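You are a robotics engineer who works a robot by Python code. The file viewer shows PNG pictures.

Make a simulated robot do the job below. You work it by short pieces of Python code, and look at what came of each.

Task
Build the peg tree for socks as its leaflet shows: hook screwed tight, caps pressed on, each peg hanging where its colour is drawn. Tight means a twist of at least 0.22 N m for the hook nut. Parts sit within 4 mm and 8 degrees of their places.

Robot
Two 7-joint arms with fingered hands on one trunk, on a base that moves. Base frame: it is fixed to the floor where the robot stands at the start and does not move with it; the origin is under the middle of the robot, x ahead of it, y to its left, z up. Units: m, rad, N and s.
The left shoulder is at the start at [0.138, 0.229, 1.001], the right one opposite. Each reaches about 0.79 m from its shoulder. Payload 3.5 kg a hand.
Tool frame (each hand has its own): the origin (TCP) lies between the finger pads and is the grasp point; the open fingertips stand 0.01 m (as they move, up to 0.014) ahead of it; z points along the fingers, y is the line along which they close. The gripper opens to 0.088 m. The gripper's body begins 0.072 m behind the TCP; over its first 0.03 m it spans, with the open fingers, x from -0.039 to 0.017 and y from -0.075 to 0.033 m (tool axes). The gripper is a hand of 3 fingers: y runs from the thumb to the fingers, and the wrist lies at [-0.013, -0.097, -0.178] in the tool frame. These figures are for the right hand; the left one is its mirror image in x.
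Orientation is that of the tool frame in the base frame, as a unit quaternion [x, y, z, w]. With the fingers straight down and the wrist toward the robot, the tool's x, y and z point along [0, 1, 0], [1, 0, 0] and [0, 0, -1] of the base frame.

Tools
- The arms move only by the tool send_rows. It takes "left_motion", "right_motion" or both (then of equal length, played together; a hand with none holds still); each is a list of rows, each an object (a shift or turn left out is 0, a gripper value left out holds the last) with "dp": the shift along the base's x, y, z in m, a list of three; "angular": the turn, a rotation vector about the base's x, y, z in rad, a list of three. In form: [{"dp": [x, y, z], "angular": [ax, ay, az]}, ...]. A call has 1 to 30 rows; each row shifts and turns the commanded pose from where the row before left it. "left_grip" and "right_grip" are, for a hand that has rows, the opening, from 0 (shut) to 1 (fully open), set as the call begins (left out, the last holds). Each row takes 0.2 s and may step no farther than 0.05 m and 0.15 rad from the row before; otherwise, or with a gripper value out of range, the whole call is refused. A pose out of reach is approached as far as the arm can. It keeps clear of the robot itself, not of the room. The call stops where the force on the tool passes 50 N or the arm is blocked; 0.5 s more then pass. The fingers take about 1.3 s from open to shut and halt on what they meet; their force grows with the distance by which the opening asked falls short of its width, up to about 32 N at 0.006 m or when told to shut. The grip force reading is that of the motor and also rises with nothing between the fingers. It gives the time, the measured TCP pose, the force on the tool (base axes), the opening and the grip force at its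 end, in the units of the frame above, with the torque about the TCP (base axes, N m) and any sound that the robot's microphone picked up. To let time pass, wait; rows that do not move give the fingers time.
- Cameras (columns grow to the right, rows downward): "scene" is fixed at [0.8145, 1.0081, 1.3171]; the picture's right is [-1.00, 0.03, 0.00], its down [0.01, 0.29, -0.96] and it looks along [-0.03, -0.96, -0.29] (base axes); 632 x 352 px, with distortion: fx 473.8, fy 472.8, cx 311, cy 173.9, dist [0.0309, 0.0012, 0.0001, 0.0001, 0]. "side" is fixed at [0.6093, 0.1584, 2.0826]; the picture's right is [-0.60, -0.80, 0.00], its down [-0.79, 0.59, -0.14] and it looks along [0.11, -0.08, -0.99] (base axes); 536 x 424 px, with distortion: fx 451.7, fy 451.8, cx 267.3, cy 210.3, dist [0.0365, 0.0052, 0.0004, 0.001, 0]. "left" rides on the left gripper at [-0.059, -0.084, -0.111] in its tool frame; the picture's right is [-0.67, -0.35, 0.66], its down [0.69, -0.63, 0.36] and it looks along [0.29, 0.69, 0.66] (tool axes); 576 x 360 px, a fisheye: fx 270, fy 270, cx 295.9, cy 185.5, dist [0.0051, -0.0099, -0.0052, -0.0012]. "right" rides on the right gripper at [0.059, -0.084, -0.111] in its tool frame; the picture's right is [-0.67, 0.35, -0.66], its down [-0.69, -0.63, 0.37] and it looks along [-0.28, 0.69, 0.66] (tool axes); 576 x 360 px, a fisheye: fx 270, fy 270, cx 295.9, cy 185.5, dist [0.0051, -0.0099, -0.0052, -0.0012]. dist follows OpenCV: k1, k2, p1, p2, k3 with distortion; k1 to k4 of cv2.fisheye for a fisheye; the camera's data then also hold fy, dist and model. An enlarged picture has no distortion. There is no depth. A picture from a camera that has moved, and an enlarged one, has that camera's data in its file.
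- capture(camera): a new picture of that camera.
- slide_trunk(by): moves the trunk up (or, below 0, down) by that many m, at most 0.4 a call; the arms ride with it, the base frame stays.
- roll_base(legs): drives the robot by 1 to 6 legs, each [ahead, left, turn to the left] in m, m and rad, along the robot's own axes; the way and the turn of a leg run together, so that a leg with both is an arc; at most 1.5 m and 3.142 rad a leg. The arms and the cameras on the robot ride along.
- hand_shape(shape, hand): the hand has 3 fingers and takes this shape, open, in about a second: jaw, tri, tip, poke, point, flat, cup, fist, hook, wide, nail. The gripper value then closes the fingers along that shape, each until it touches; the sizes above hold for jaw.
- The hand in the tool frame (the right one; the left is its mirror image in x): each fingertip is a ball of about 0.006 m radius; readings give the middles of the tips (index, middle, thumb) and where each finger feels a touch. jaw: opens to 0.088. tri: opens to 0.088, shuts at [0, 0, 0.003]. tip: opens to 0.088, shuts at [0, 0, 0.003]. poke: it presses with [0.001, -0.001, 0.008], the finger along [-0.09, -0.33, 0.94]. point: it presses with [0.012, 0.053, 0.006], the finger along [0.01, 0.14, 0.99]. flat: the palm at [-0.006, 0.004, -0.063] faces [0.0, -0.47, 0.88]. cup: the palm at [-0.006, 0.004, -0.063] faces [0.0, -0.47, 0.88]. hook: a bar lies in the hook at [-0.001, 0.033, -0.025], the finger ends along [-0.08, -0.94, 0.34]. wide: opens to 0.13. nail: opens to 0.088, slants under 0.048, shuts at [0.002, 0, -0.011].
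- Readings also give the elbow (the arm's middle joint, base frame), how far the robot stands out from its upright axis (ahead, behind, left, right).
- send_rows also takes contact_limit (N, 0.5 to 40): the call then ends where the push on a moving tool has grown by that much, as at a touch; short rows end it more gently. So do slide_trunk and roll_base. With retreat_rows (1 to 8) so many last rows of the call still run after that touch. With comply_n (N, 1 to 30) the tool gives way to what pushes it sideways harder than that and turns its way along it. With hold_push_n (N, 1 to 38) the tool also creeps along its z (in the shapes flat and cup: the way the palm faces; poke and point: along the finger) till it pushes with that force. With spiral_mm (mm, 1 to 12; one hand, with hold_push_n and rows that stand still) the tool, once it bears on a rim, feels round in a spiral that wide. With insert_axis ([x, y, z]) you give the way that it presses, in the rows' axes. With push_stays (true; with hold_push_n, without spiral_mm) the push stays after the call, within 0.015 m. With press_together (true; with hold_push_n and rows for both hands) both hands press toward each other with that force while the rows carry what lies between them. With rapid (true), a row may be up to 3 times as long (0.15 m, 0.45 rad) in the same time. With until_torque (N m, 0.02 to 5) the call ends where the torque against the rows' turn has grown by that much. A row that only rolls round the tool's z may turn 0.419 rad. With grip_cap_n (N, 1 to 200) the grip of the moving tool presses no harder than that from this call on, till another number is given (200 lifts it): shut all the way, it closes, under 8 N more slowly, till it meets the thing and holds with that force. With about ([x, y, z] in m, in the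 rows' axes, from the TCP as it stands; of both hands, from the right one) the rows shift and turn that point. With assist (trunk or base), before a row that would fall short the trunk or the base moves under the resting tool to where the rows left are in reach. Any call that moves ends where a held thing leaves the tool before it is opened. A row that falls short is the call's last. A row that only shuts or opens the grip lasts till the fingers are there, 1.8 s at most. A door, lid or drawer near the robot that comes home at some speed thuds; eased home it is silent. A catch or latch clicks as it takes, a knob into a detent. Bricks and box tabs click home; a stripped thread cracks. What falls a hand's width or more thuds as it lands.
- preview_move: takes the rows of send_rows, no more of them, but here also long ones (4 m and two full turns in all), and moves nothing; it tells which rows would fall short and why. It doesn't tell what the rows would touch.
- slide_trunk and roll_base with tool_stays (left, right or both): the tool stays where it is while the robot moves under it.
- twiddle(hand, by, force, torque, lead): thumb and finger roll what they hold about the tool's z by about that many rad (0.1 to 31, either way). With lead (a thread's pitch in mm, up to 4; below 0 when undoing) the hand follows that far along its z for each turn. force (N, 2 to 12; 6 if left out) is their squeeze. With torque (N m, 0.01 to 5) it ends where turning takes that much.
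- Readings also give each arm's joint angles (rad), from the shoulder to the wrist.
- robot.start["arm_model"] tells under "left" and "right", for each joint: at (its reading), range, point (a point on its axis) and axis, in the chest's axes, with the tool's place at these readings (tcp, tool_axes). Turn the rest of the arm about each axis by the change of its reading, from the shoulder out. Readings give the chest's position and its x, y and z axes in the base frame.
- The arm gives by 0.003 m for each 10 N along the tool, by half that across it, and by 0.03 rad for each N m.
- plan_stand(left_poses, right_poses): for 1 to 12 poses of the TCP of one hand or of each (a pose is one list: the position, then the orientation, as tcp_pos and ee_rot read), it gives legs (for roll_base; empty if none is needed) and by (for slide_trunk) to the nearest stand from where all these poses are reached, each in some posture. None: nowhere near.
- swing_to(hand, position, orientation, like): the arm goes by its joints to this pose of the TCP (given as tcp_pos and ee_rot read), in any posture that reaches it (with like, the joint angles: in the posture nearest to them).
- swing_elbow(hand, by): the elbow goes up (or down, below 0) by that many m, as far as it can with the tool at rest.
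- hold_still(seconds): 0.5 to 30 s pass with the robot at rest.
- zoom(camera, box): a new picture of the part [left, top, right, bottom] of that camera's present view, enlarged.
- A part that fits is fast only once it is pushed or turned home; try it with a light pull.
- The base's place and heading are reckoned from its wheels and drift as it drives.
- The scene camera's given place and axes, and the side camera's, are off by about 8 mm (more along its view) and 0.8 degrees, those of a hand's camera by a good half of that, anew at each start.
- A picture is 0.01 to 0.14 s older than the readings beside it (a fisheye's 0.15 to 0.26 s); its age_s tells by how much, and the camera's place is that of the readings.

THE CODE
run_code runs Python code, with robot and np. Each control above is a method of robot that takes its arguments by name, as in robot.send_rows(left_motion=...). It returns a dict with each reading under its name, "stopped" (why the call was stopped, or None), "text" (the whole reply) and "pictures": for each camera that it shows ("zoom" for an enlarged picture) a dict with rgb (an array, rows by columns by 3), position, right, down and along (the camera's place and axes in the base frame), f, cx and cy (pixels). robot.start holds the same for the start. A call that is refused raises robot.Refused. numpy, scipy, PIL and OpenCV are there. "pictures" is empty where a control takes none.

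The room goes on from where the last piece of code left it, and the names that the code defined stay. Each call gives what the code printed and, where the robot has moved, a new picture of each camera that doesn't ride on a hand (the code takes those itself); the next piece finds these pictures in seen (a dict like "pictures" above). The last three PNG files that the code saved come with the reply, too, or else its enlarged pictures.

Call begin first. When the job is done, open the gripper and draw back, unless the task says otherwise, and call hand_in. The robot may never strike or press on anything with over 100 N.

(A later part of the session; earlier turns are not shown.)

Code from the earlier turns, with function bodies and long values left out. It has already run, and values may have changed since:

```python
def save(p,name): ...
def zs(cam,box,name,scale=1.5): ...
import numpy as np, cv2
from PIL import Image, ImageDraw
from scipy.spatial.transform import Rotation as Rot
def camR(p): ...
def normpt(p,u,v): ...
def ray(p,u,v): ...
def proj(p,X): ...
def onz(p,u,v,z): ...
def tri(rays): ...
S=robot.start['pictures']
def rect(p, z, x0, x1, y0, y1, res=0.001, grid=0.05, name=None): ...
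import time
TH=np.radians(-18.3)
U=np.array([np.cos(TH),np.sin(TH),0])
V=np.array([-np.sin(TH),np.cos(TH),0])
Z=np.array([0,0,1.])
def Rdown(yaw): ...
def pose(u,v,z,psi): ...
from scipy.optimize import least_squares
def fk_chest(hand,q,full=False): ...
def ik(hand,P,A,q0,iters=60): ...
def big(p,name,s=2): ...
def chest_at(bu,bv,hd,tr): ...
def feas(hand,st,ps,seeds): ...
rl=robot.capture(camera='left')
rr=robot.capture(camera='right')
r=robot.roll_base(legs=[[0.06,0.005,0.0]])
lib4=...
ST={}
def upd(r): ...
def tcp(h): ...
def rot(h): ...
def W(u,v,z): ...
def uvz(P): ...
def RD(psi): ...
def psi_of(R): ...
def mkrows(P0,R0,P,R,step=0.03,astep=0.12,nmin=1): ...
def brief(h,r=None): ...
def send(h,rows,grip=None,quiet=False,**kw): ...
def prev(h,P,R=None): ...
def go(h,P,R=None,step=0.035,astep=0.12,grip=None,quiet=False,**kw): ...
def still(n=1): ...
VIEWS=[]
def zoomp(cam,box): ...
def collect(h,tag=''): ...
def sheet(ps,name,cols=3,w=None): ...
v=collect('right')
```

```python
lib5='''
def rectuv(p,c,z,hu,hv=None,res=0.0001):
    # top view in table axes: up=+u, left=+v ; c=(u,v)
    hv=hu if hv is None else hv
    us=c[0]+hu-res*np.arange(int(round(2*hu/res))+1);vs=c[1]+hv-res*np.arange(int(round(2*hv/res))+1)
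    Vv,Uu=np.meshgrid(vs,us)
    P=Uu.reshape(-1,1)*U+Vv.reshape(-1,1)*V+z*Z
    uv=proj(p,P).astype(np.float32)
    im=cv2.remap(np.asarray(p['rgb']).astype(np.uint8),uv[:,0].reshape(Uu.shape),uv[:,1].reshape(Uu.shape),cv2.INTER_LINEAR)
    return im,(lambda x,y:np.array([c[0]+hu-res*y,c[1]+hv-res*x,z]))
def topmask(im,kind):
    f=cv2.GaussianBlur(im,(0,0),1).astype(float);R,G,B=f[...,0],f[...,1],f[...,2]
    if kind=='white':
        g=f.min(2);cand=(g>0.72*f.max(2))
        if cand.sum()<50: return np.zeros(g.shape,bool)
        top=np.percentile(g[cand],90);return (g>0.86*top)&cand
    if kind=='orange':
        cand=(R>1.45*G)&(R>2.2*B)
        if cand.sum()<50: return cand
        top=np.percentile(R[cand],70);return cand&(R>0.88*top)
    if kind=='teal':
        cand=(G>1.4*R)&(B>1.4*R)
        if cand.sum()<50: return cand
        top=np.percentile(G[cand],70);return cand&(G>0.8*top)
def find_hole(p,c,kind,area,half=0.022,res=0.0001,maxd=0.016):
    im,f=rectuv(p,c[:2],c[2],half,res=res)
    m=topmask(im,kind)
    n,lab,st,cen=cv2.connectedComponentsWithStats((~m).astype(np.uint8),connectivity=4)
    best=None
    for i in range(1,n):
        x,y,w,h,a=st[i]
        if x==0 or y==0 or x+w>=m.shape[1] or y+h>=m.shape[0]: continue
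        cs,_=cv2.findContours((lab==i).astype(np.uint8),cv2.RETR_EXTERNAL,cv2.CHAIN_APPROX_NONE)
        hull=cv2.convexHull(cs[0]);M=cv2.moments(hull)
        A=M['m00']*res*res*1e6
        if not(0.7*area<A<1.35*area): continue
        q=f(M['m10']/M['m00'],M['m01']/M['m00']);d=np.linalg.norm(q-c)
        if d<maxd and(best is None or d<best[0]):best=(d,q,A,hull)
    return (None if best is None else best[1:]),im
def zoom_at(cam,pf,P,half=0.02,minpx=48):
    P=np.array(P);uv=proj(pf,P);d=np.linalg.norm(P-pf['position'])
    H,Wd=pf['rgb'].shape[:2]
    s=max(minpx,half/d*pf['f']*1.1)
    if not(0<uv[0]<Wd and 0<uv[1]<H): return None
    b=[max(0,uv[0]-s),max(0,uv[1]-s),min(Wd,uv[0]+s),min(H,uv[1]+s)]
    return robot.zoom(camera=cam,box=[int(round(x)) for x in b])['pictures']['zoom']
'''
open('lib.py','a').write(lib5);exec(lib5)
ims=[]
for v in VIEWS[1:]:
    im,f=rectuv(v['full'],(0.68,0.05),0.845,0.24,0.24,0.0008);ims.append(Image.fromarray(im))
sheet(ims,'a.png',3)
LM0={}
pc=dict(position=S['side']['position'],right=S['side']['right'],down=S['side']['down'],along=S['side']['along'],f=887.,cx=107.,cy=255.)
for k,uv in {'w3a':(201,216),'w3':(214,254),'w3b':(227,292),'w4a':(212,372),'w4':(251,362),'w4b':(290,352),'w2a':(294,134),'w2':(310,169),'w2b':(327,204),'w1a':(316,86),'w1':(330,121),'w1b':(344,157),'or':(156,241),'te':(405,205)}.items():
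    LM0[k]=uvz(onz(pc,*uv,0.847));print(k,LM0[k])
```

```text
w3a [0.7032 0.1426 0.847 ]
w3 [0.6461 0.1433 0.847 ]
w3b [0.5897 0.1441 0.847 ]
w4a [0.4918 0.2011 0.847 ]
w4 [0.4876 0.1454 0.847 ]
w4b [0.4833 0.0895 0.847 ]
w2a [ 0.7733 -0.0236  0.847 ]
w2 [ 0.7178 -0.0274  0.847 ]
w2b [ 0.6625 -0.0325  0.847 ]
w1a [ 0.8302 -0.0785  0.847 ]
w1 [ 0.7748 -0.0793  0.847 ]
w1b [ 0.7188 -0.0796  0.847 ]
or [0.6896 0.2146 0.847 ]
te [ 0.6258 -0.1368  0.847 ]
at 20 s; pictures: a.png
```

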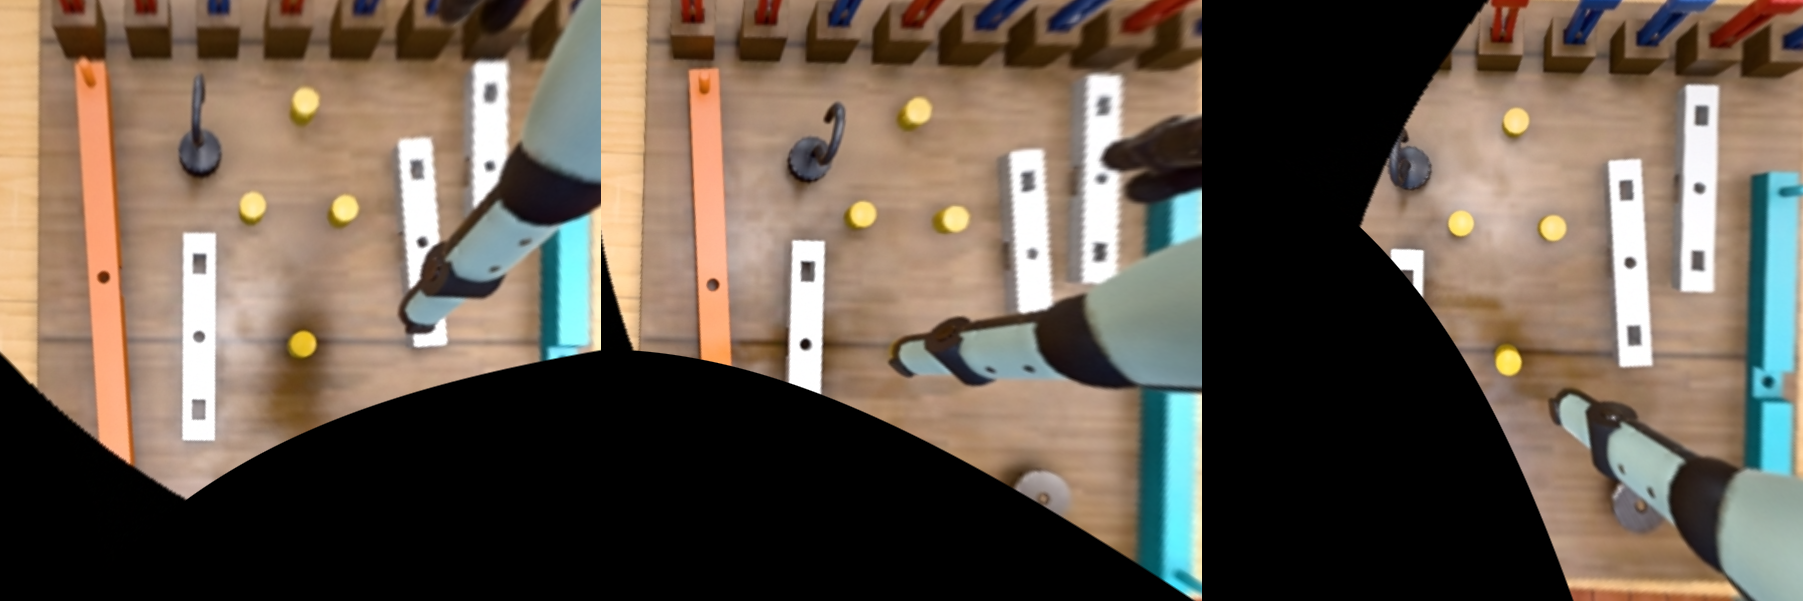

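```python
LM={k:v+np.array([-0.002,-0.010,-0.002]) for k,v in LM0.items()}
def kind_of(k): return {'or':'orange','te':'teal'}.get(k,'white')
def area_of(k): return 150 if k[-1] in 'ab' else 60
OBS=[]  # views: dict(cam,pos,R,obs={k:dir_cam})
def observe(cam,keys=None,show=None,corr=lambda p:p,maxd=0.016,tag=''):
    pf=robot.capture(camera=cam)['pictures'][cam]
    o=dict(cam=cam,pos=np.array(pf['position']),R=camR(pf),obs={},area={},tag=tag,zp={});ims=[]
    pfc=corr(pf)
    for k in (keys or LM):
        zp=zoom_at(cam,pfc,W(*LM[k]),minpx=48 if cam in('left','right') else 36)
        if zp is None: continue
        zc=corr(zp)
        res,im=find_hole(zc,LM[k],kind_of(k),area_of(k),half=maxd+0.009,maxd=maxd)
        im=im.copy()
        if res:
            q,A,hull=res;d=W(*q)-zc['position'];d=camR(zc).T@d;o['obs'][k]=d/np.linalg.norm(d);o['area'][k]=round(A,1)
            cv2.polylines(im,[hull],True,(255,0,0),1);o['zp'][k]=zp
        cv2.putText(im,k,(5,30),0,1,(0,255,0),2);ims.append(Image.fromarray(im))
    if show and ims: sheet(ims,show,5,w=250)
    return o
t=time.time();o=observe('right',show='a.png');print(time.time()-t,o['area'])
```

```text
14.670923948287964 {}
at 20 s; pictures: a.png
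```

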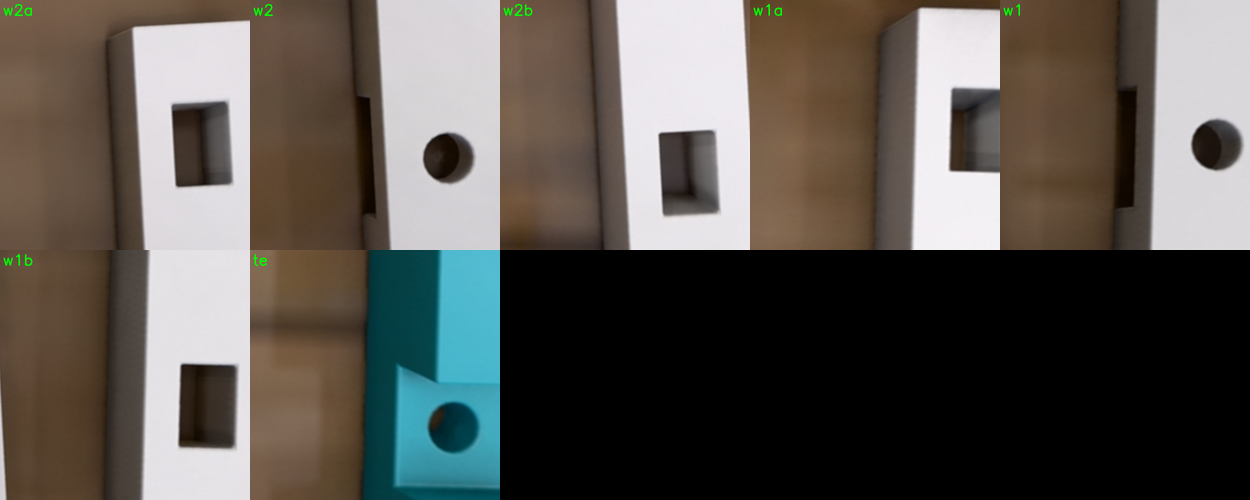

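```python
def area_of(k): return 175 if k[-1] in 'ab' else 72
for k in LM: LM[k][1]-=0.007
def tiltR(psi,ax,deg): return Rot.from_rotvec(np.radians(deg)*(ax[0]*U+ax[1]*V))*RD(psi)
o=observe('right',show='a.png',maxd=0.022);OBS.append(o);print(o['area'])
for P,R in [(W(0.66,0.12,1.0),RD(-90)),(W(0.66,0.15,1.04),RD(-130)),(W(0.70,0.08,1.0),RD(-45)),(W(0.66,0.04,1.0),RD(0))]:
    t=prev('right',P,R)
    if not t.startswith('every'): print(t);continue
    go('right',P,R,quiet=True);robot.hold_still(seconds=0.5);brief('right')
    o=observe('right',show='b.png',maxd=0.022);OBS.append(o);print(o['area'])
```

```text
{'w3a': 201.0, 'w2a': 203.0, 'w2': 89.2, 'w2b': 201.3, 'w1a': 201.7, 'w1': 88.8, 'w1b': 204.0, 'te': 89.6}
right uvz [0.6583 0.1209 0.9993] psi -89.76 tilt 0.26 F [-0.2 -0.5  0.9] T [-0.02 -0.02  0.02] w 0.0876 gf 0.1 stop: None
{'w3a': 200.2, 'w3': 88.2, 'w4': 86.5, 'w4b': 204.7, 'w2a': 204.6, 'w2': 90.4, 'w2b': 207.9, 'w1a': 202.2, 'w1': 89.9, 'w1b': 206.3, 'or': 92.6, 'te': 88.1}
right uvz [0.6588 0.15   1.0418] psi -130.11 tilt 0.26 F [-0.3  0.3 -0.3] T [ 0.   -0.01  0.04] w 0.0876 gf 0.1 stop: None
{'w3a': 197.3, 'w3': 85.2, 'w3b': 198.0, 'w4': 85.8, 'w4b': 204.2, 'w2a': 199.9, 'w2': 88.1, 'w2b': 202.2, 'w1a': 202.6, 'w1': 87.2, 'w1b': 200.7, 'or': 89.2, 'te': 88.8}
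right uvz [0.7021 0.0802 0.9998] psi -44.88 tilt 0.26 F [ 0.2 -0.3  0.2] T [-0.03  0.04  0.01] w 0.0876 gf 0.2 stop: None
{'w3a': 202.6, 'w3': 88.9, 'w2a': 206.6, 'w2': 90.0, 'w1a': 206.9, 'w1': 90.5, 'w1b': 205.7, 'or': 94.6, 'te': 87.6}
right uvz [0.6599 0.0373 1.0002] psi -0.25 tilt 0.16 F [-0.2  0.3  0. ] T [-0.05 -0.02 -0.04] w 0.0876 gf 0.0 stop: None
{'w3a': 203.4, 'w3': 89.6, 'w3b': 201.0, 'w2a': 206.2, 'w2': 88.5, 'or': 90.5}
at 30 s; pictures: scene, side, a.png, b.png
```

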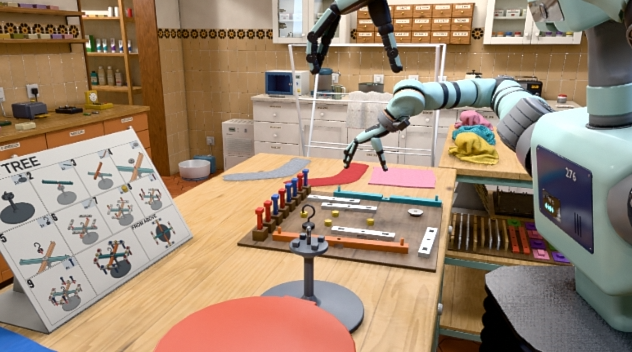

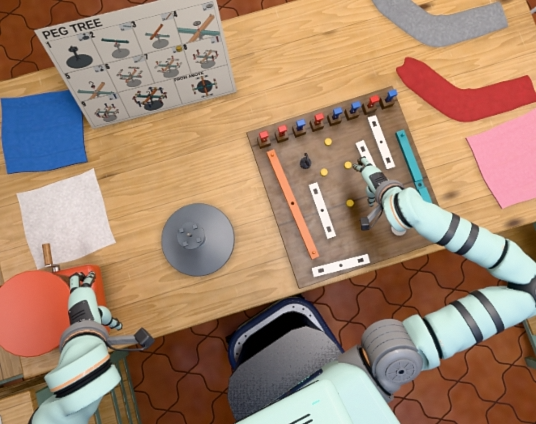

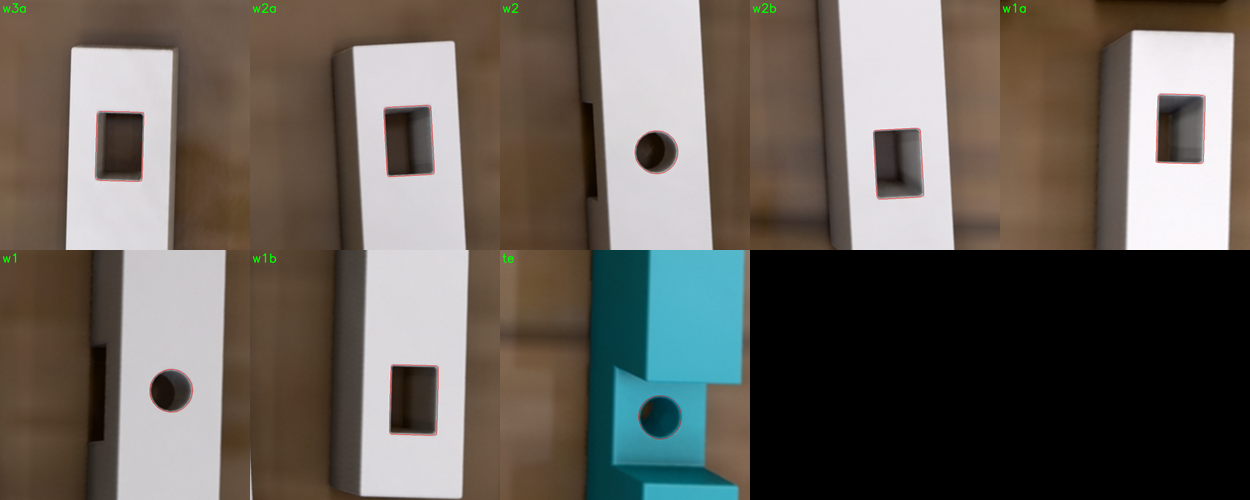

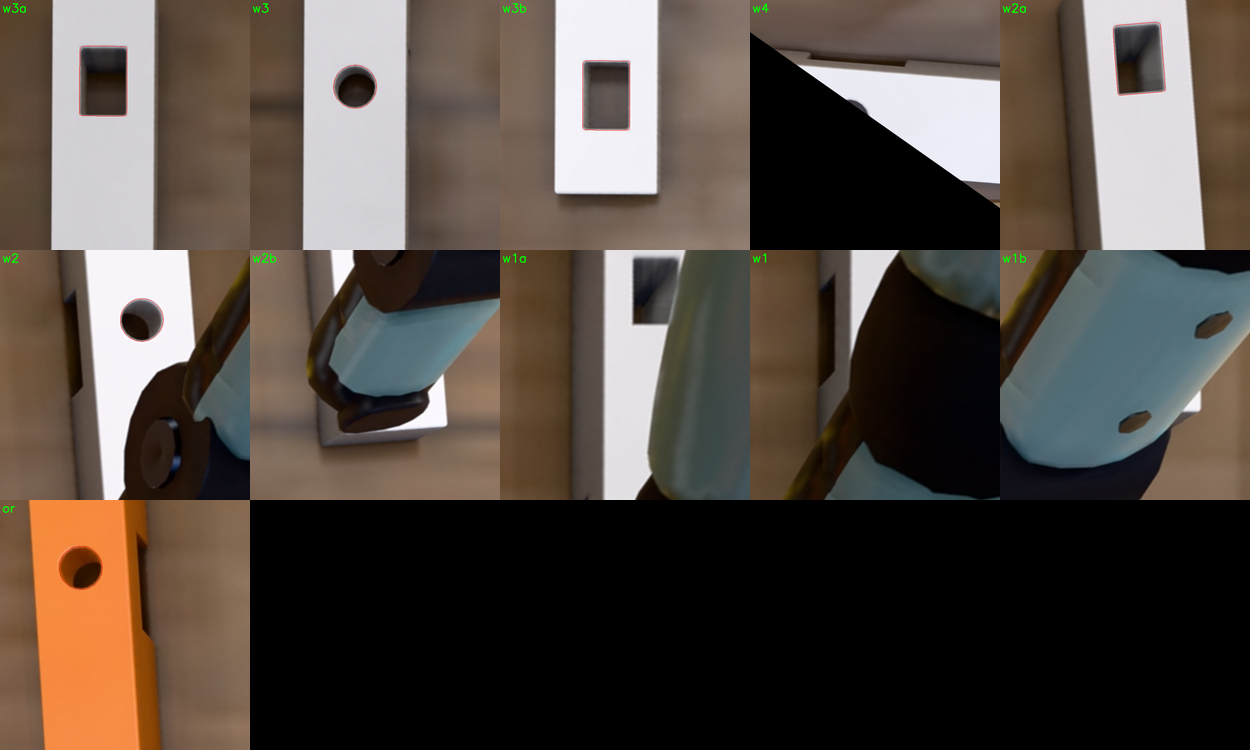

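```python
for P,R in [(W(0.72,0.08,1.0),tiltR(-20,(0,1),25)),(W(0.70,0.10,1.02),tiltR(-60,(1,0),25)),(W(0.70,0.10,1.02),tiltR(-70,(1,0),-25)),(W(0.66,0.08,1.02),tiltR(-70,(0,1),-25)),(W(0.68,0.1,1.18),RD(-60)),(W(0.70,0.04,0.95),RD(-75))]:
    t=prev('right',P,R)
    if not t.startswith('every'): print(t);continue
    go('right',P,R,quiet=True);upd(robot.hold_still(seconds=0.5));brief('right')
    o=observe('right',show='b.png',maxd=0.022);OBS.append(o);print(o['area'])
```

```text
right uvz [0.7184 0.0825 0.9995] psi -21.67 tilt 24.99 F [ 0.4 -0.5 -0.7] T [-0.04 -0.01  0.01] w 0.0876 gf 0.0 stop: None
{'w3a': 198.1, 'w3': 84.2, 'w3b': 198.7, 'w4a': 197.3, 'w2a': 201.5, 'w2': 88.4, 'or': 88.9, 'te': 88.8}
right uvz [0.7008 0.0997 1.0199] psi -57.63 tilt 24.76 F [-0.2  1.  -0.4] T [-0.01  0.01  0.  ] w 0.0876 gf 0.0 stop: None
{'w3a': 193.6, 'w3b': 194.7, 'w1a': 196.1, 'w1': 86.3, 'or': 86.7}
right uvz [0.6995 0.1004 1.0204] psi -68.25 tilt 24.75 F [0.4 0.1 0. ] T [-0.03 -0.04  0.01] w 0.0876 gf 0.1 stop: None
{'w3a': 208.8, 'w2a': 212.3, 'w2': 94.1, 'w2b': 212.3, 'te': 79.0}
right uvz [0.6606 0.0807 1.0206] psi -71.57 tilt 24.96 F [ 0.1 -0.1 -0.2] T [0.01 0.   0.  ] w 0.0876 gf 0.0 stop: None
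{'w3a': 196.0, 'w2a': 202.4, 'w2': 88.4, 'w1a': 203.1, 'w1': 89.2, 'w1b': 203.5}
right uvz [0.6798 0.099  1.1786] psi -60.11 tilt 0.16 F [0.  0.5 1.1] T [-0.01 -0.03 -0.01] w 0.0876 gf 0.0 stop: None
{'w3a': 193.4, 'w3': 84.1, 'w3b': 192.4, 'w2a': 196.3, 'w2': 85.4, 'w2b': 196.6, 'w1a': 197.0, 'w1': 86.3, 'w1b': 197.4, 'or': 88.8, 'te': 88.1}
right uvz [0.7014 0.0401 0.9527] psi -75.25 tilt 0.16 F [-0.1  0.5  0.2] T [0. 0. 0.] w 0.0876 gf 0.0 stop: None
{'w3a': 209.0, 'w2a': 211.4, 'w2': 92.6, 'w2b': 212.7, 'w1a': 209.2, 'w1': 92.5, 'w1b': 211.6}
at 44 s; pictures: scene, side, b.png
```

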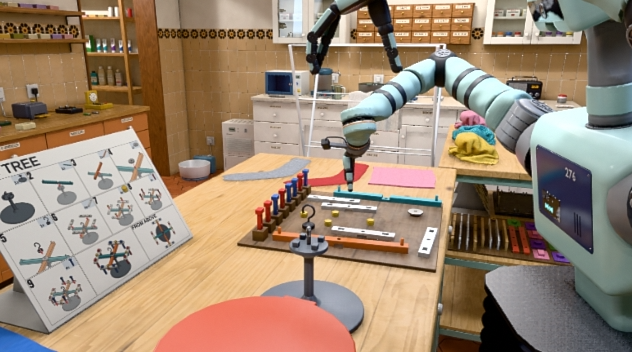

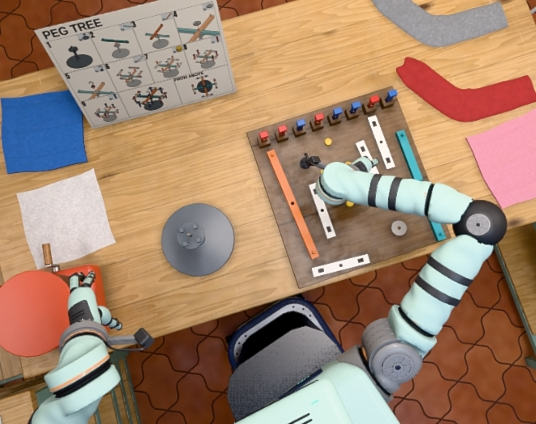

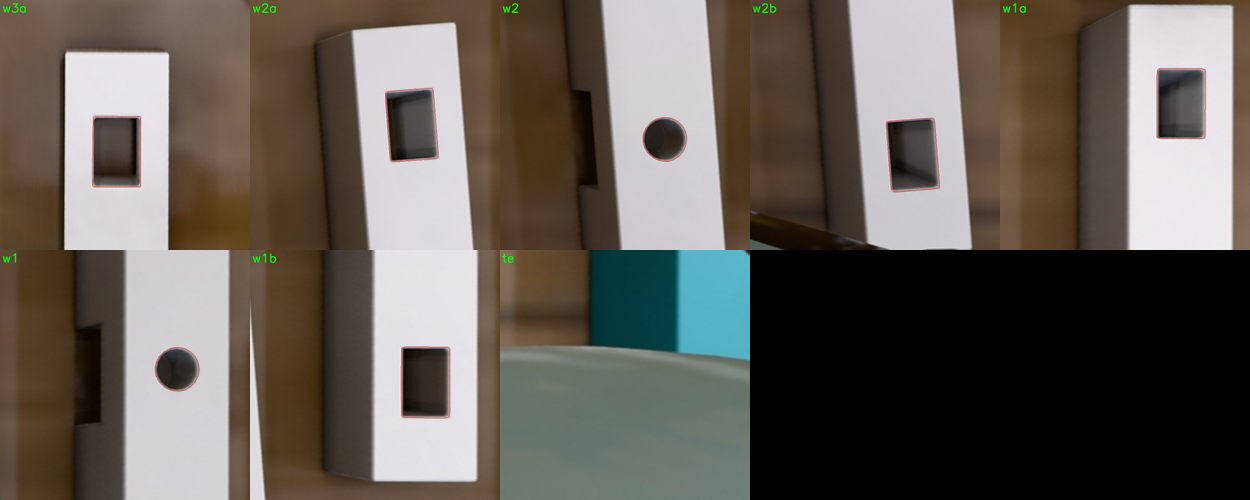

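```python
HE={c:np.zeros(6) for c in('left','right','side','scene')}
def campose(o,he,e=None):
    R=o['R'];u_,_,vt=np.linalg.svd(R);R=u_@vt
    pos=o['pos']+R@he[:3];R=R@Rot.from_rotvec(he[3:]).as_matrix()
    if e is not None: pos=pos+e[:3];R=Rot.from_rotvec(e[3:]).as_matrix()@R
    return pos,R
def BA(OBS,LM,sp=0.0006,sr=0.002,so=0.0005,fixed=(),fixcam=()):
    cams=sorted({o['cam'] for o in OBS}-set(fixcam));keys=[k for k in LM if any(k in o['obs'] for o in OBS) and k not in fixed]
    mov=[i for i,o in enumerate(OBS) if o['cam'] in('left','right')]
    def un(x):
        he=dict(HE);he.update({c:x[6*i:6*i+6] for i,c in enumerate(cams)});n=6*len(cams)
        L=dict(LM);L.update({k:x[n+3*i:n+3*i+3] for i,k in enumerate(keys)});n+=3*len(keys)
        E={j:x[n+6*i:n+6*i+6] for i,j in enumerate(mov)}
        return he,L,E
    def res(x,det=False):
        he,L,E=un(x);out=[];D=[]
        for j,o in enumerate(OBS):
            pos,R=campose(o,he[o['cam']],E.get(j))
            for k,d in o['obs'].items():
                q=R.T@(W(*L[k])-pos);n=np.linalg.norm(q);e=np.cross(q/n,d)
                out.append(e/(so if j in E else so*0.5));D.append((j,k,np.linalg.norm(e)*n*1000))
            if j in E: out.append(E[j]/np.r_[[sp]*3,[sr]*3])
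        for c in cams: out.append(he[c]/(np.r_[[0.005]*3,[0.008]*3] if c in('left','right') else np.r_[[0.02]*3,[0.03]*3]))
        for k in keys: out.append((L[k]-LM[k])/0.03)
        return D if det else np.concatenate(out)
    x0=np.concatenate([HE[c] for c in cams]+[LM[k] for k in keys]+[np.zeros(6) for _ in mov])
    s=least_squares(res,x0,loss='soft_l1',f_scale=2.0,x_scale=1e-3,max_nfev=40)
    he,L,E=un(s.x);D=res(s.x,True)
    cov=np.linalg.inv(s.jac.T@s.jac)
    for i,c in enumerate(cams): print(c,'he',he[c]*1000,'sd',np.sqrt(np.diag(cov))[6*i:6*i+6]*1000)
    print('rms mm',np.sqrt(np.mean([d[2]**2 for d in D])),'worst',sorted([(round(d[2],2),d[0],d[1]) for d in D])[-4:])
    return he,L,E
he,L,E=BA(OBS,LM)
for k in L: print(k,L[k])
for j in E: print(j,E[j]*1000)
```

```text
right he [-3.9786  1.1107 -4.2675  1.1899  0.5641  0.7464] sd [0.6598 0.5895 0.9499 1.9994 1.79   2.546 ]
rms mm 0.05494386209062569 worst [(np.float64(0.1), 6, 'or'), (np.float64(0.11), 5, 'te'), (np.float64(0.15), 7, 'te'), (np.float64(0.17), 9, 'w3a')]
w3a [0.6999 0.1329 0.8593]
w3 [0.6446 0.1332 0.8594]
w3b [0.5893 0.1336 0.8594]
w4a [0.4842 0.1925 0.8503]
w4 [0.4865 0.1364 0.8587]
w4b [0.4824 0.0813 0.8591]
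w2a [ 0.7711 -0.0324  0.8595]
w2 [ 0.716  -0.0366  0.8596]
w2b [ 0.6609 -0.0408  0.8594]
w1a [ 0.829  -0.0882  0.8596]
w1 [ 0.7738 -0.0878  0.8597]
w1b [ 0.7185 -0.0876  0.8597]
or [0.6885 0.2046 0.8632]
te [ 0.6257 -0.1468  0.8553]
0 [ 0.801   3.5088  0.8057  3.0191 -0.3576 20.6603]
1 [-0.6318 -0.4716 -0.0414 -0.4726  0.3271  1.7643]
2 [-0.2306 -0.0414  0.2005 -0.373   0.9928 -0.461 ]
3 [-1.058   0.0879 -0.2632 -0.3972  1.7027 -1.1111]
4 [ 0.1508  0.2243 -0.3046  0.6911  0.0075 -0.3534]
5 [-0.1753 -0.3825 -0.1625  0.0565 -0.6137 -0.7827]
6 [ 0.2731 -0.2808 -0.0383 -0.0028 -0.3953 -1.3964]
7 [ 0.8519  0.0757 -0.124  -0.134  -0.5785  0.3313]
8 [ 0.2366 -0.1165  0.1027 -0.157  -0.6892 -0.936 ]
9 [-0.3853  0.4203  0.4064  0.2416  1.5727  0.1601]
10 [ 0.0958 -0.9046 -0.5665 -0.6748 -0.3703 -1.4564]
at 44 s; pictures: none, as the robot has not moved
```

```python
OBS0=OBS.pop(0)
LM['w4a']=2*L['w4']-L['w4b']
for k in L:
    if k!='w4a': LM[k]=L[k].copy()
he,L,E=BA(OBS,LM,sp=0.0005,sr=0.001)
HE.update(he)
for k in L:
    if k!='w4a': LM[k]=L[k].copy()
def fixp(cam,p,e=None):
    pos,R=campose(dict(pos=np.array(p['position']),R=camR(p)),HE[cam],e)
    q=dict(p);q.update(position=pos,right=R[:,0],down=R[:,1],along=R[:,2]);return q
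def rest(t=0.5): return upd(robot.hold_still(seconds=t))
print(prev('right',W(0.62,-0.22,1.15),RD(-40)))
go('right',W(0.70,0.04,1.1));go('right',W(0.62,-0.25,1.2),RD(-40));rest()
o=observe('side',show='a.png',maxd=0.022);print(o['area']);oside=o
o=observe('scene',show='b.png',maxd=0.03);print(o['area']);oscene=o
for P,R in [(W(0.62,0.36,1.12),RD(-60)),(W(0.62,0.30,1.05),RD(-90)),(W(0.62,0.30,1.1),RD(-20))]: print(prev('left',P,R))
```

```text
right he [-4.1744  0.9344 -3.4201  1.2762  0.7557  1.6409] sd [0.5465 0.5005 0.7528 1.5765 1.3655 1.9449]
rms mm 0.057501845017602395 worst [(np.float64(0.12), 6, 'te'), (np.float64(0.12), 8, 'w1b'), (np.float64(0.13), 4, 'te'), (np.float64(0.2), 8, 'w3a')]
every row is in reach
right fingertips at the last pose, as now bent (base frame): [[0.549, -0.442, 1.145], [0.537, -0.451, 1.144], [0.492, -0.361, 1.146]]
right uvz [0.7003 0.0408 1.098 ] psi -75.25 tilt 0.16 F [0.  0.2 0.4] T [0.01 0.   0.01] w 0.0876 gf 0.1 stop: None
   >> right joints allow a turn about the tool's z of: [4.538, -1.396]
right uvz [ 0.6216 -0.2381  1.1953] psi -41.43 tilt 0.57 F [-0.1 -0.6  0. ] T [ 0.03  0.01 -0.01] w 0.0876 gf 0.1 stop: None
   >> right hand out of reach, approached as far as the arm can: row 10 (row 10: joint 7 at its end (1 is at the shoulder); short by 0.015 m and 0.035 rad) | right joints allow a turn about the tool's z of: [1.92, 0.0]
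{'w3a': 177.7, 'w3': 77.6, 'w3b': 181.4, 'w4a': 183.6, 'w4': 78.4, 'w4b': 181.0, 'w2a': 180.7, 'w2': 78.6, 'w2b': 181.1, 'w1a': 178.8, 'w1': 77.8, 'w1b': 180.6, 'or': 81.3, 'te': 81.8}
{'w3b': 177.4}
every row is in reach
left fingertips at the last pose, as now bent (base frame): [[0.706, 0.1, 1.12], [0.72, 0.102, 1.119], [0.691, 0.198, 1.12]]
every row is in reach
left fingertips at the last pose, as now bent (base frame): [[0.662, 0.047, 1.05], [0.675, 0.042, 1.049], [0.698, 0.139, 1.05]]
every row is in reach
left fingertips at the last pose, as now bent (base frame): [[0.718, 0.058, 1.1], [0.727, 0.068, 1.099], [0.643, 0.123, 1.1]]
at 49 s; pictures: scene, side, a.png, b.png
```

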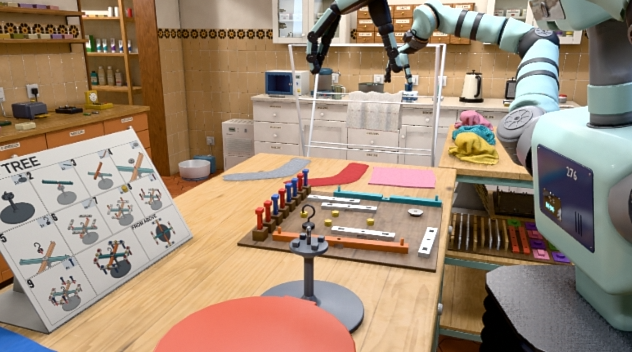

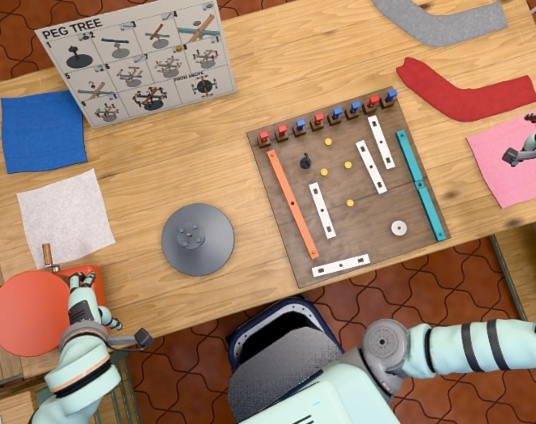

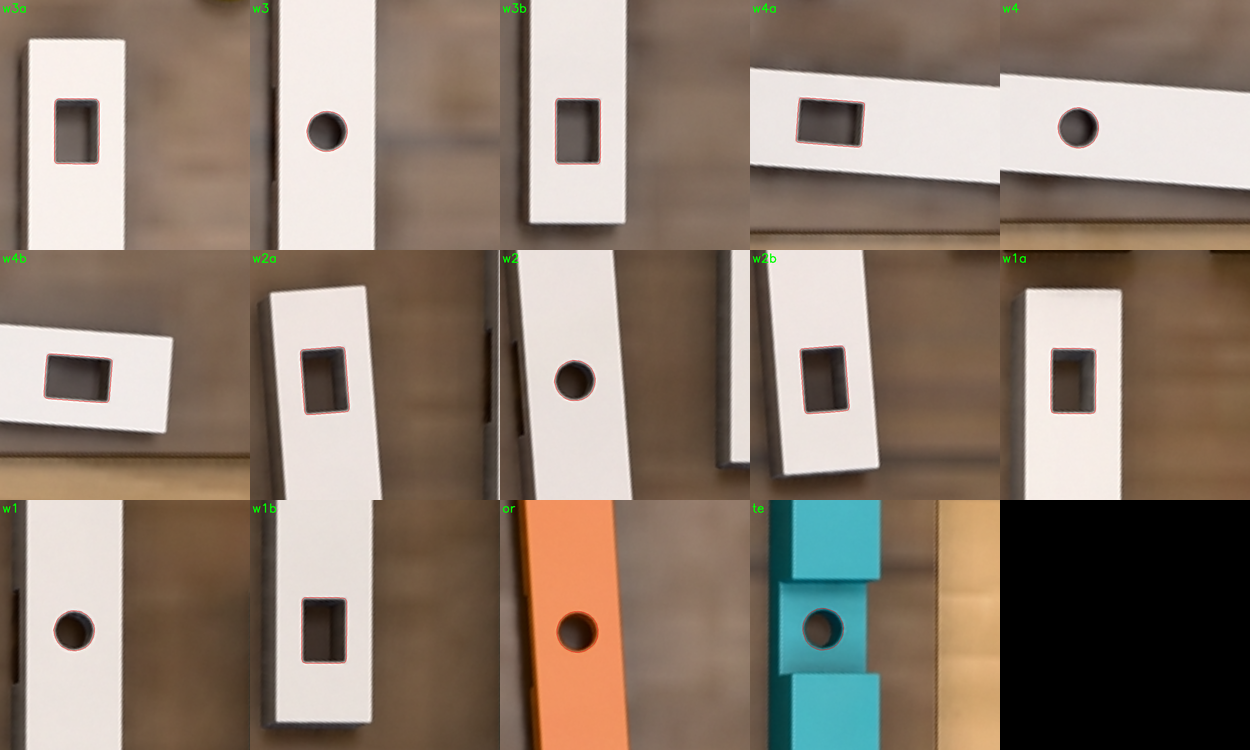

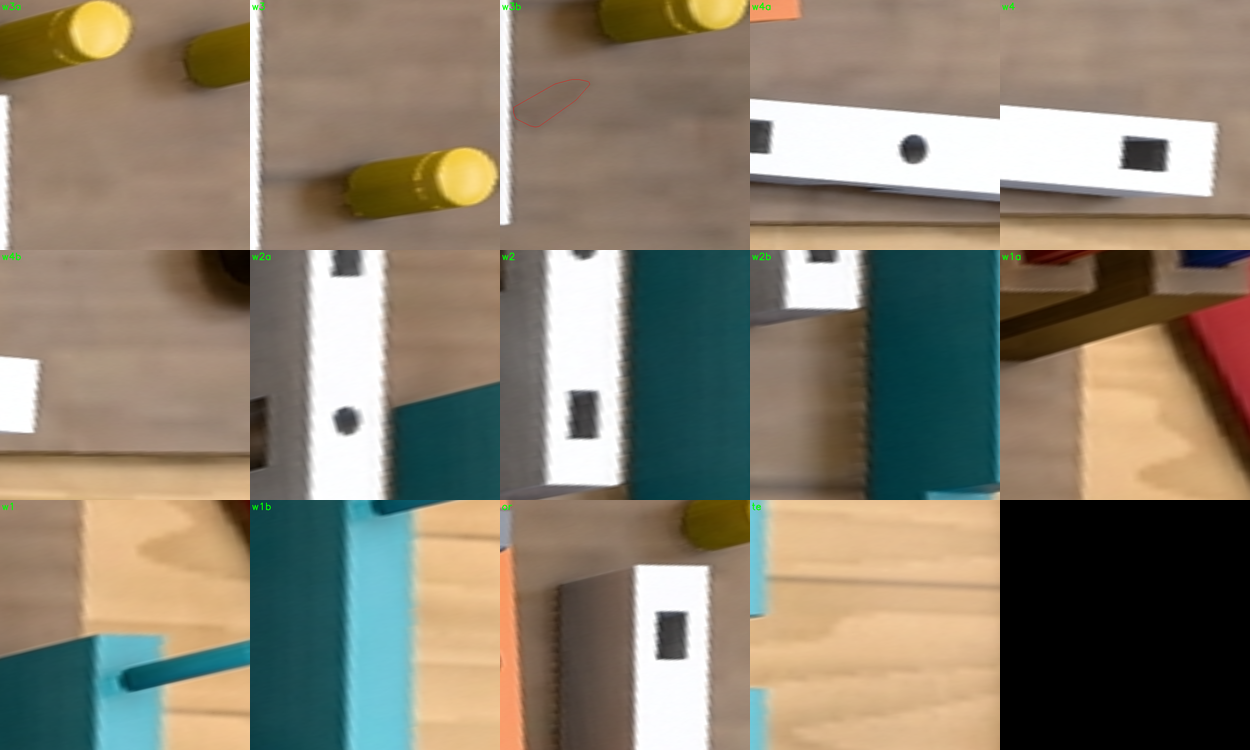

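```python
lib6='''
class Stop(Exception): pass
def go(h,P,R=None,step=0.035,astep=0.12,grip=None,quiet=False,check=True,**kw):
    R=rot(h) if R is None else R
    rows=mkrows(tcp(h),rot(h),P,R,step,astep)
    for i in range(0,len(rows),30):
        if check:
            t=robot.preview_move(**{h+'_motion':rows[i:i+30]})['text']
            if not t.startswith('every'): raise Stop(t)
        r=send(h,rows[i:i+30],grip=grip,quiet=True,**kw)
        if r['stopped']: break
    if not quiet or r['stopped'] or 'out of reach' in r['text']: brief(h,r)
    if r['stopped'] and 'contact_limit' not in kw: raise Stop(r['stopped'])
    return r
def brief(h,r=None):
    s=ST
    print(h,'uvz',np.round(uvz(tcp(h)),4),'psi %.2f'%psi_of(rot(h)),'tilt %.2f'%np.degrees(np.arccos(-rot(h).as_matrix()[2,2].clip(-1,1))),'F',np.round(uvz(s[h+'_force']),1),'T',np.round(uvz(s[h+'_ft_torque']),2),'w',s[h+'_grip_width'],'gf',s[h+'_gripper_force'],'stop:',s.get('stopped'))
    if r is not None:
        std=('clock','left_','right_','trunk travel','robot x','stands out','chest','left joints allow','right joints allow')
        ex=[l for l in r['text'].split(chr(10)) if not l.startswith(std) or 'touch' in l or 'mean' in l]
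        if ex: print('   >>',' | '.join(ex))
'''
open('lib.py','a').write(lib6);exec(lib6)
zp=zoomp('scene',[335,180,445,275])
man={'w1':(215,136),'w1a':(84,123),'w1b':(350,150),'w2':(329,192),'w2a':(188,181),'w2b':(473,202),'w3':(431,379),'w3a':(270,359),'w3b':(597,398),'w4':(913,438),'w4a':(889,507),'w4b':(936,376),'or':(255,435),'te':(603,135)}
oscene=dict(cam='scene',pos=np.array(zp['position']),R=camR(zp),obs={k:normpt(zp,(u+.5)/2-.5,(v+.5)/2-.5) for k,(u,v) in man.items()})
def area_of(k): return 175 if k[-1] in 'ab' else 76
for P,R in [(W(0.62,0.36,1.12),RD(-60)),(W(0.64,0.28,1.03),RD(-90)),(W(0.62,0.26,1.05),RD(-30)),(W(0.66,0.30,1.05),tiltR(-50,(1,0),-25)),(W(0.66,0.28,1.05),tiltR(-50,(0,1),20))]:
    try: go('left',P,R,quiet=True)
    except Stop as e: print(e);continue
    rest();brief('left')
    o=observe('left',show='b.png',maxd=0.018);OBS.append(o);print(o['area'])
he,L,E=BA(OBS+[oside,oscene],LM,sp=0.0005,sr=0.001)
for j in E: print(j,E[j]*1000)
```

```text
left uvz [0.6218 0.3593 1.1193] psi -59.64 tilt 0.16 F [0.3 0.2 0.6] T [ 0.   -0.01  0.  ] w 0.0876 gf 0.0 stop: None
{'w3a': 186.6, 'w3': 81.2, 'w3b': 184.6, 'w4a': 182.7, 'w4': 79.2, 'w4b': 181.9, 'w2a': 189.9, 'w2': 82.6, 'w2b': 186.2, 'w1a': 188.5, 'w1': 82.6, 'w1b': 188.2, 'or': 82.1, 'te': 83.9}
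left uvz [0.6369 0.2812 1.0322] psi -90.34 tilt 0.23 F [ 0.7  0.1 -0.8] T [ 0.03  0.02 -0.01] w 0.0876 gf 0.0 stop: None
{'w3a': 188.9, 'w3': 82.5, 'w3b': 187.3, 'w4a': 185.0, 'w4': 80.9, 'w4b': 185.7, 'w2': 81.9, 'w2b': 188.5, 'w1b': 190.7, 'or': 81.4, 'te': 81.5}
left uvz [0.6199 0.2603 1.05  ] psi -29.86 tilt 0.11 F [0.5 1.  0.1] T [-0.01 -0.01  0.01] w 0.0876 gf 0.0 stop: None
{'w3a': 185.0, 'w3': 80.5, 'w3b': 183.2, 'w4a': 186.1, 'w4': 80.6, 'w4b': 182.5, 'w2a': 185.5, 'w2': 81.4, 'w2b': 183.0, 'w1a': 187.6, 'w1': 81.5, 'w1b': 185.2, 'or': 82.3, 'te': 82.7}
left uvz [0.6605 0.3001 1.0502] psi -47.25 tilt 25.18 F [ 0.3 -0.2  0.8] T [ 0.01  0.   -0.02] w 0.0876 gf 0.1 stop: None
{'w3a': 180.2, 'w3': 79.6, 'w3b': 175.2, 'w4a': 184.1, 'w4': 78.0, 'w4b': 178.3, 'w2a': 182.4, 'w2': 78.7, 'w2b': 178.2, 'w1a': 183.4, 'w1': 79.9, 'w1b': 182.7, 'or': 79.8, 'te': 81.3}
left uvz [0.6601 0.2812 1.049 ] psi -51.90 tilt 20.06 F [-0.2 -0.7  0.2] T [-0.01  0.01 -0.02] w 0.0876 gf 0.0 stop: None
{'w3a': 184.5, 'w3': 79.9, 'w3b': 181.8, 'w4a': 182.3, 'w4': 78.4, 'w4b': 179.6, 'w2a': 187.7, 'w2': 81.7, 'w2b': 183.7, 'w1a': 185.4, 'w1': 81.5, 'w1b': 185.6, 'or': 82.1, 'te': 83.6}
left he [ 2.8274 -2.1975  2.6352  3.2042  6.9808 -4.5623] sd [0.6394 0.6246 0.8707 1.3357 1.159  1.5968]
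right he [-3.8987  0.9274 -3.1893  2.1809  0.572   0.0001] sd [0.483  0.4381 0.6113 1.2258 1.0155 1.4374]
scene he [-0.3691 -1.8012 10.7114 14.4955 -0.381  -4.157 ] sd [2.1852 1.8559 2.8705 1.3886 1.7843 1.8266]
side he [ 1.8001 -2.6143  4.6228  2.2309  7.9114 -0.5273] sd [5.9628 5.7607 3.2296 4.6115 4.8932 1.8382]
rms mm 0.07656044208914471 worst [(np.float64(0.2), 16, 'w2b'), (np.float64(0.22), 8, 'w3a'), (np.float64(0.22), 16, 'w3'), (np.float64(0.25), 16, 'w3a')]
0 [-0.4649 -0.5194  0.1863 -0.35    0.3418  2.3111]
1 [-0.0022 -0.1588  0.2745 -0.3922  0.2226  0.1371]
2 [-1.4079  0.1995 -0.0135 -0.2362  1.2695 -0.5711]
3 [ 0.4061  0.2373 -0.1214  0.4488 -0.277  -0.2294]
4 [-0.4604 -0.2933  0.2126 -0.2701  0.2983 -0.193 ]
5 [ 0.1237  0.0134  0.1266  0.1213 -0.0197 -0.6433]
6 [ 0.7482  0.0317 -0.1052  0.0366 -0.2482  0.7958]
7 [ 0.6165 -0.0216  0.0137  0.1563 -0.5929 -0.2295]
8 [-0.677   0.3527 -0.3798  0.9048  0.9023  0.4428]
9 [ 0.1809 -0.2771  0.0892 -0.3965 -0.1475 -0.6559]
10 [ 0.0795  0.5011 -0.0635  0.4535 -0.2527 -1.3177]
11 [-0.01    0.6122 -0.3269  1.0192  0.3964  0.6293]
12 [ 0.0821  0.0237 -0.2064  0.1434 -0.1353  1.0932]
13 [-0.3197  0.1857  0.7693 -1.1923 -0.533  -1.1389]
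14 [ 0.6901 -1.2599 -0.3437  0.0727 -0.4618  0.7908]
at 62 s; pictures: scene, side, b.png
```

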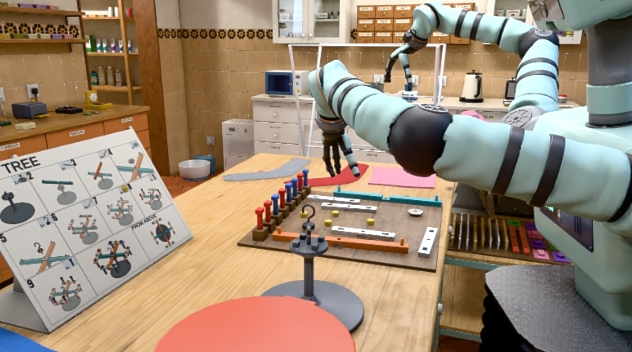

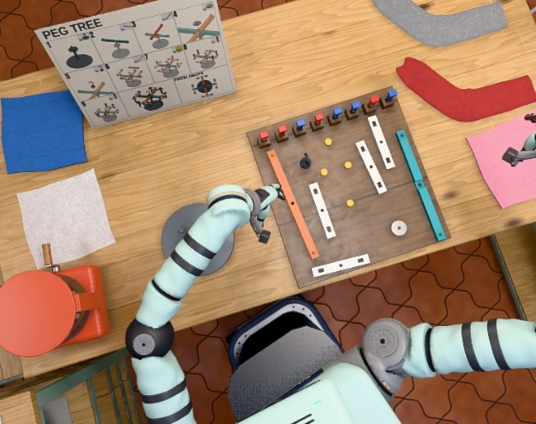

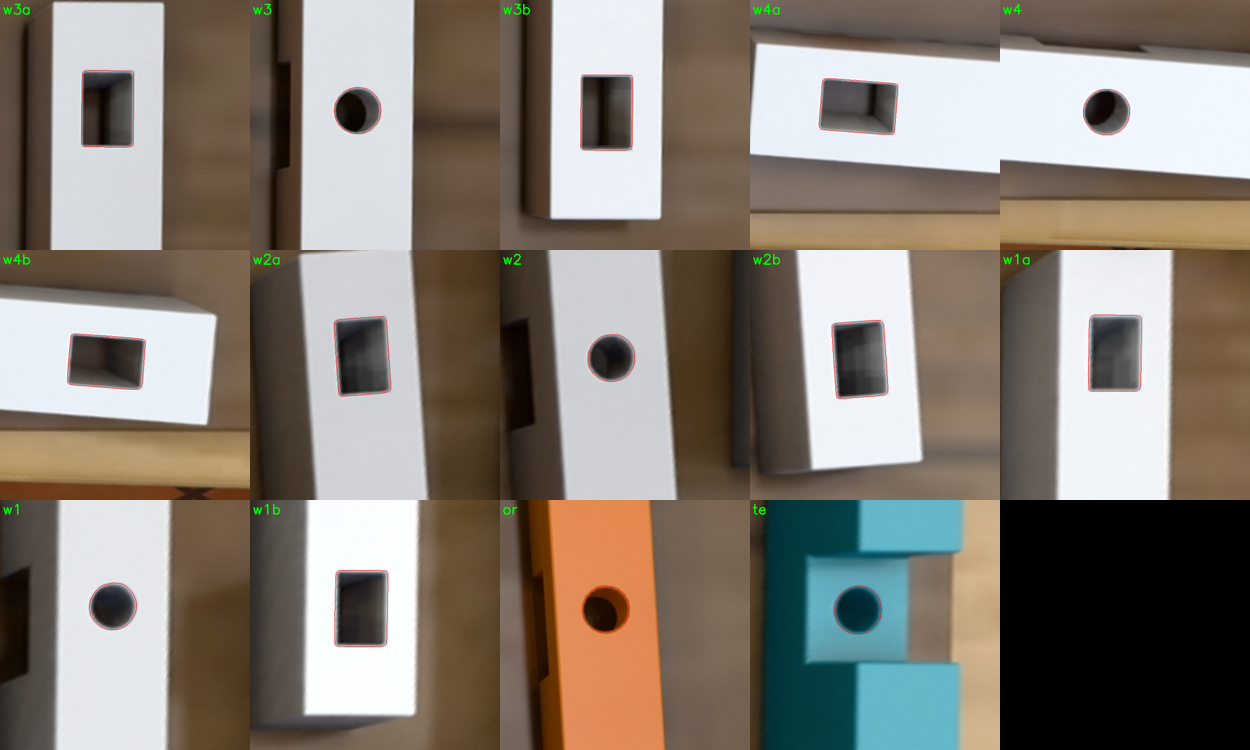

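```python
HE.update(he);LM.update({k:v.copy() for k,v in L.items()})
for k in LM: print(k,LM[k])
def shot(cam,P,half=0.03,minpx=None):
    pf=fixp(cam,robot.capture(camera=cam)['pictures'][cam])
    zp=zoom_at(cam,pf,P,half,minpx or (48 if cam in('left','right') else 36))
    return None if zp is None else fixp(cam,zp)
SC=np.array([0.679,0.486,0.98])
go('left',W(0.66,0.30,1.12),RD(-45))
stv=[]
for P,R in [(W(0.62,0.53,1.06),RD(-45)),(W(0.66,0.58,1.05),RD(-90)),(W(0.60,0.46,1.06),RD(10))]:
    go('left',P,R);rest();stv.append(shot('left',W(*SC),0.04))
go('left',W(0.50,0.62,1.22),RD(0));rest()
stv.append(shot('side',W(*SC),0.04));stv.append(shot('scene',W(*SC),0.04))
sheet(stv,'a.png',3)
```

```text
w3a [0.7    0.1325 0.8612]
w3 [0.6453 0.1328 0.8612]
w3b [0.5904 0.1331 0.8613]
w4a [0.4934 0.1906 0.8613]
w4 [0.4892 0.1359 0.8614]
w4b [0.4849 0.0812 0.8613]
w2a [ 0.771  -0.0313  0.8613]
w2 [ 0.7164 -0.0355  0.8613]
w2b [ 0.6617 -0.0397  0.8614]
w1a [ 0.8286 -0.0868  0.8612]
w1 [ 0.7738 -0.0865  0.8612]
w1b [ 0.7189 -0.0863  0.8612]
or [0.6886 0.2036 0.8651]
te [ 0.627  -0.145   0.8573]
left uvz [0.6588 0.2991 1.1204] psi -44.74 tilt 0.26 F [-0.1 -0.3 -0.2] T [-0.03  0.01  0.01] w 0.0876 gf 0.1 stop: None
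left uvz [0.6218 0.5313 1.0591] psi -45.21 tilt 0.36 F [ 0.4  1.  -0.4] T [-0.02  0.02 -0.01] w 0.0876 gf 0.1 stop: None
left uvz [0.6597 0.5781 1.0512] psi -89.76 tilt 0.36 F [ 0.1 -0.6  0.1] T [-0.01 -0.01 -0.02] w 0.0876 gf 0.1 stop: None
left uvz [0.6012 0.4618 1.0603] psi 10.03 tilt 0.47 F [ 0.2 -0.3  0.1] T [ 0.02 -0.03  0.01] w 0.0876 gf 0.0 stop: None
left uvz [0.4987 0.623  1.2187] psi 0.23 tilt 0.41 F [0.5 0.1 0.7] T [ 0.01  0.   -0.01] w 0.0876 gf 0.0 stop: None
at 75 s; pictures: scene, side, a.png
```

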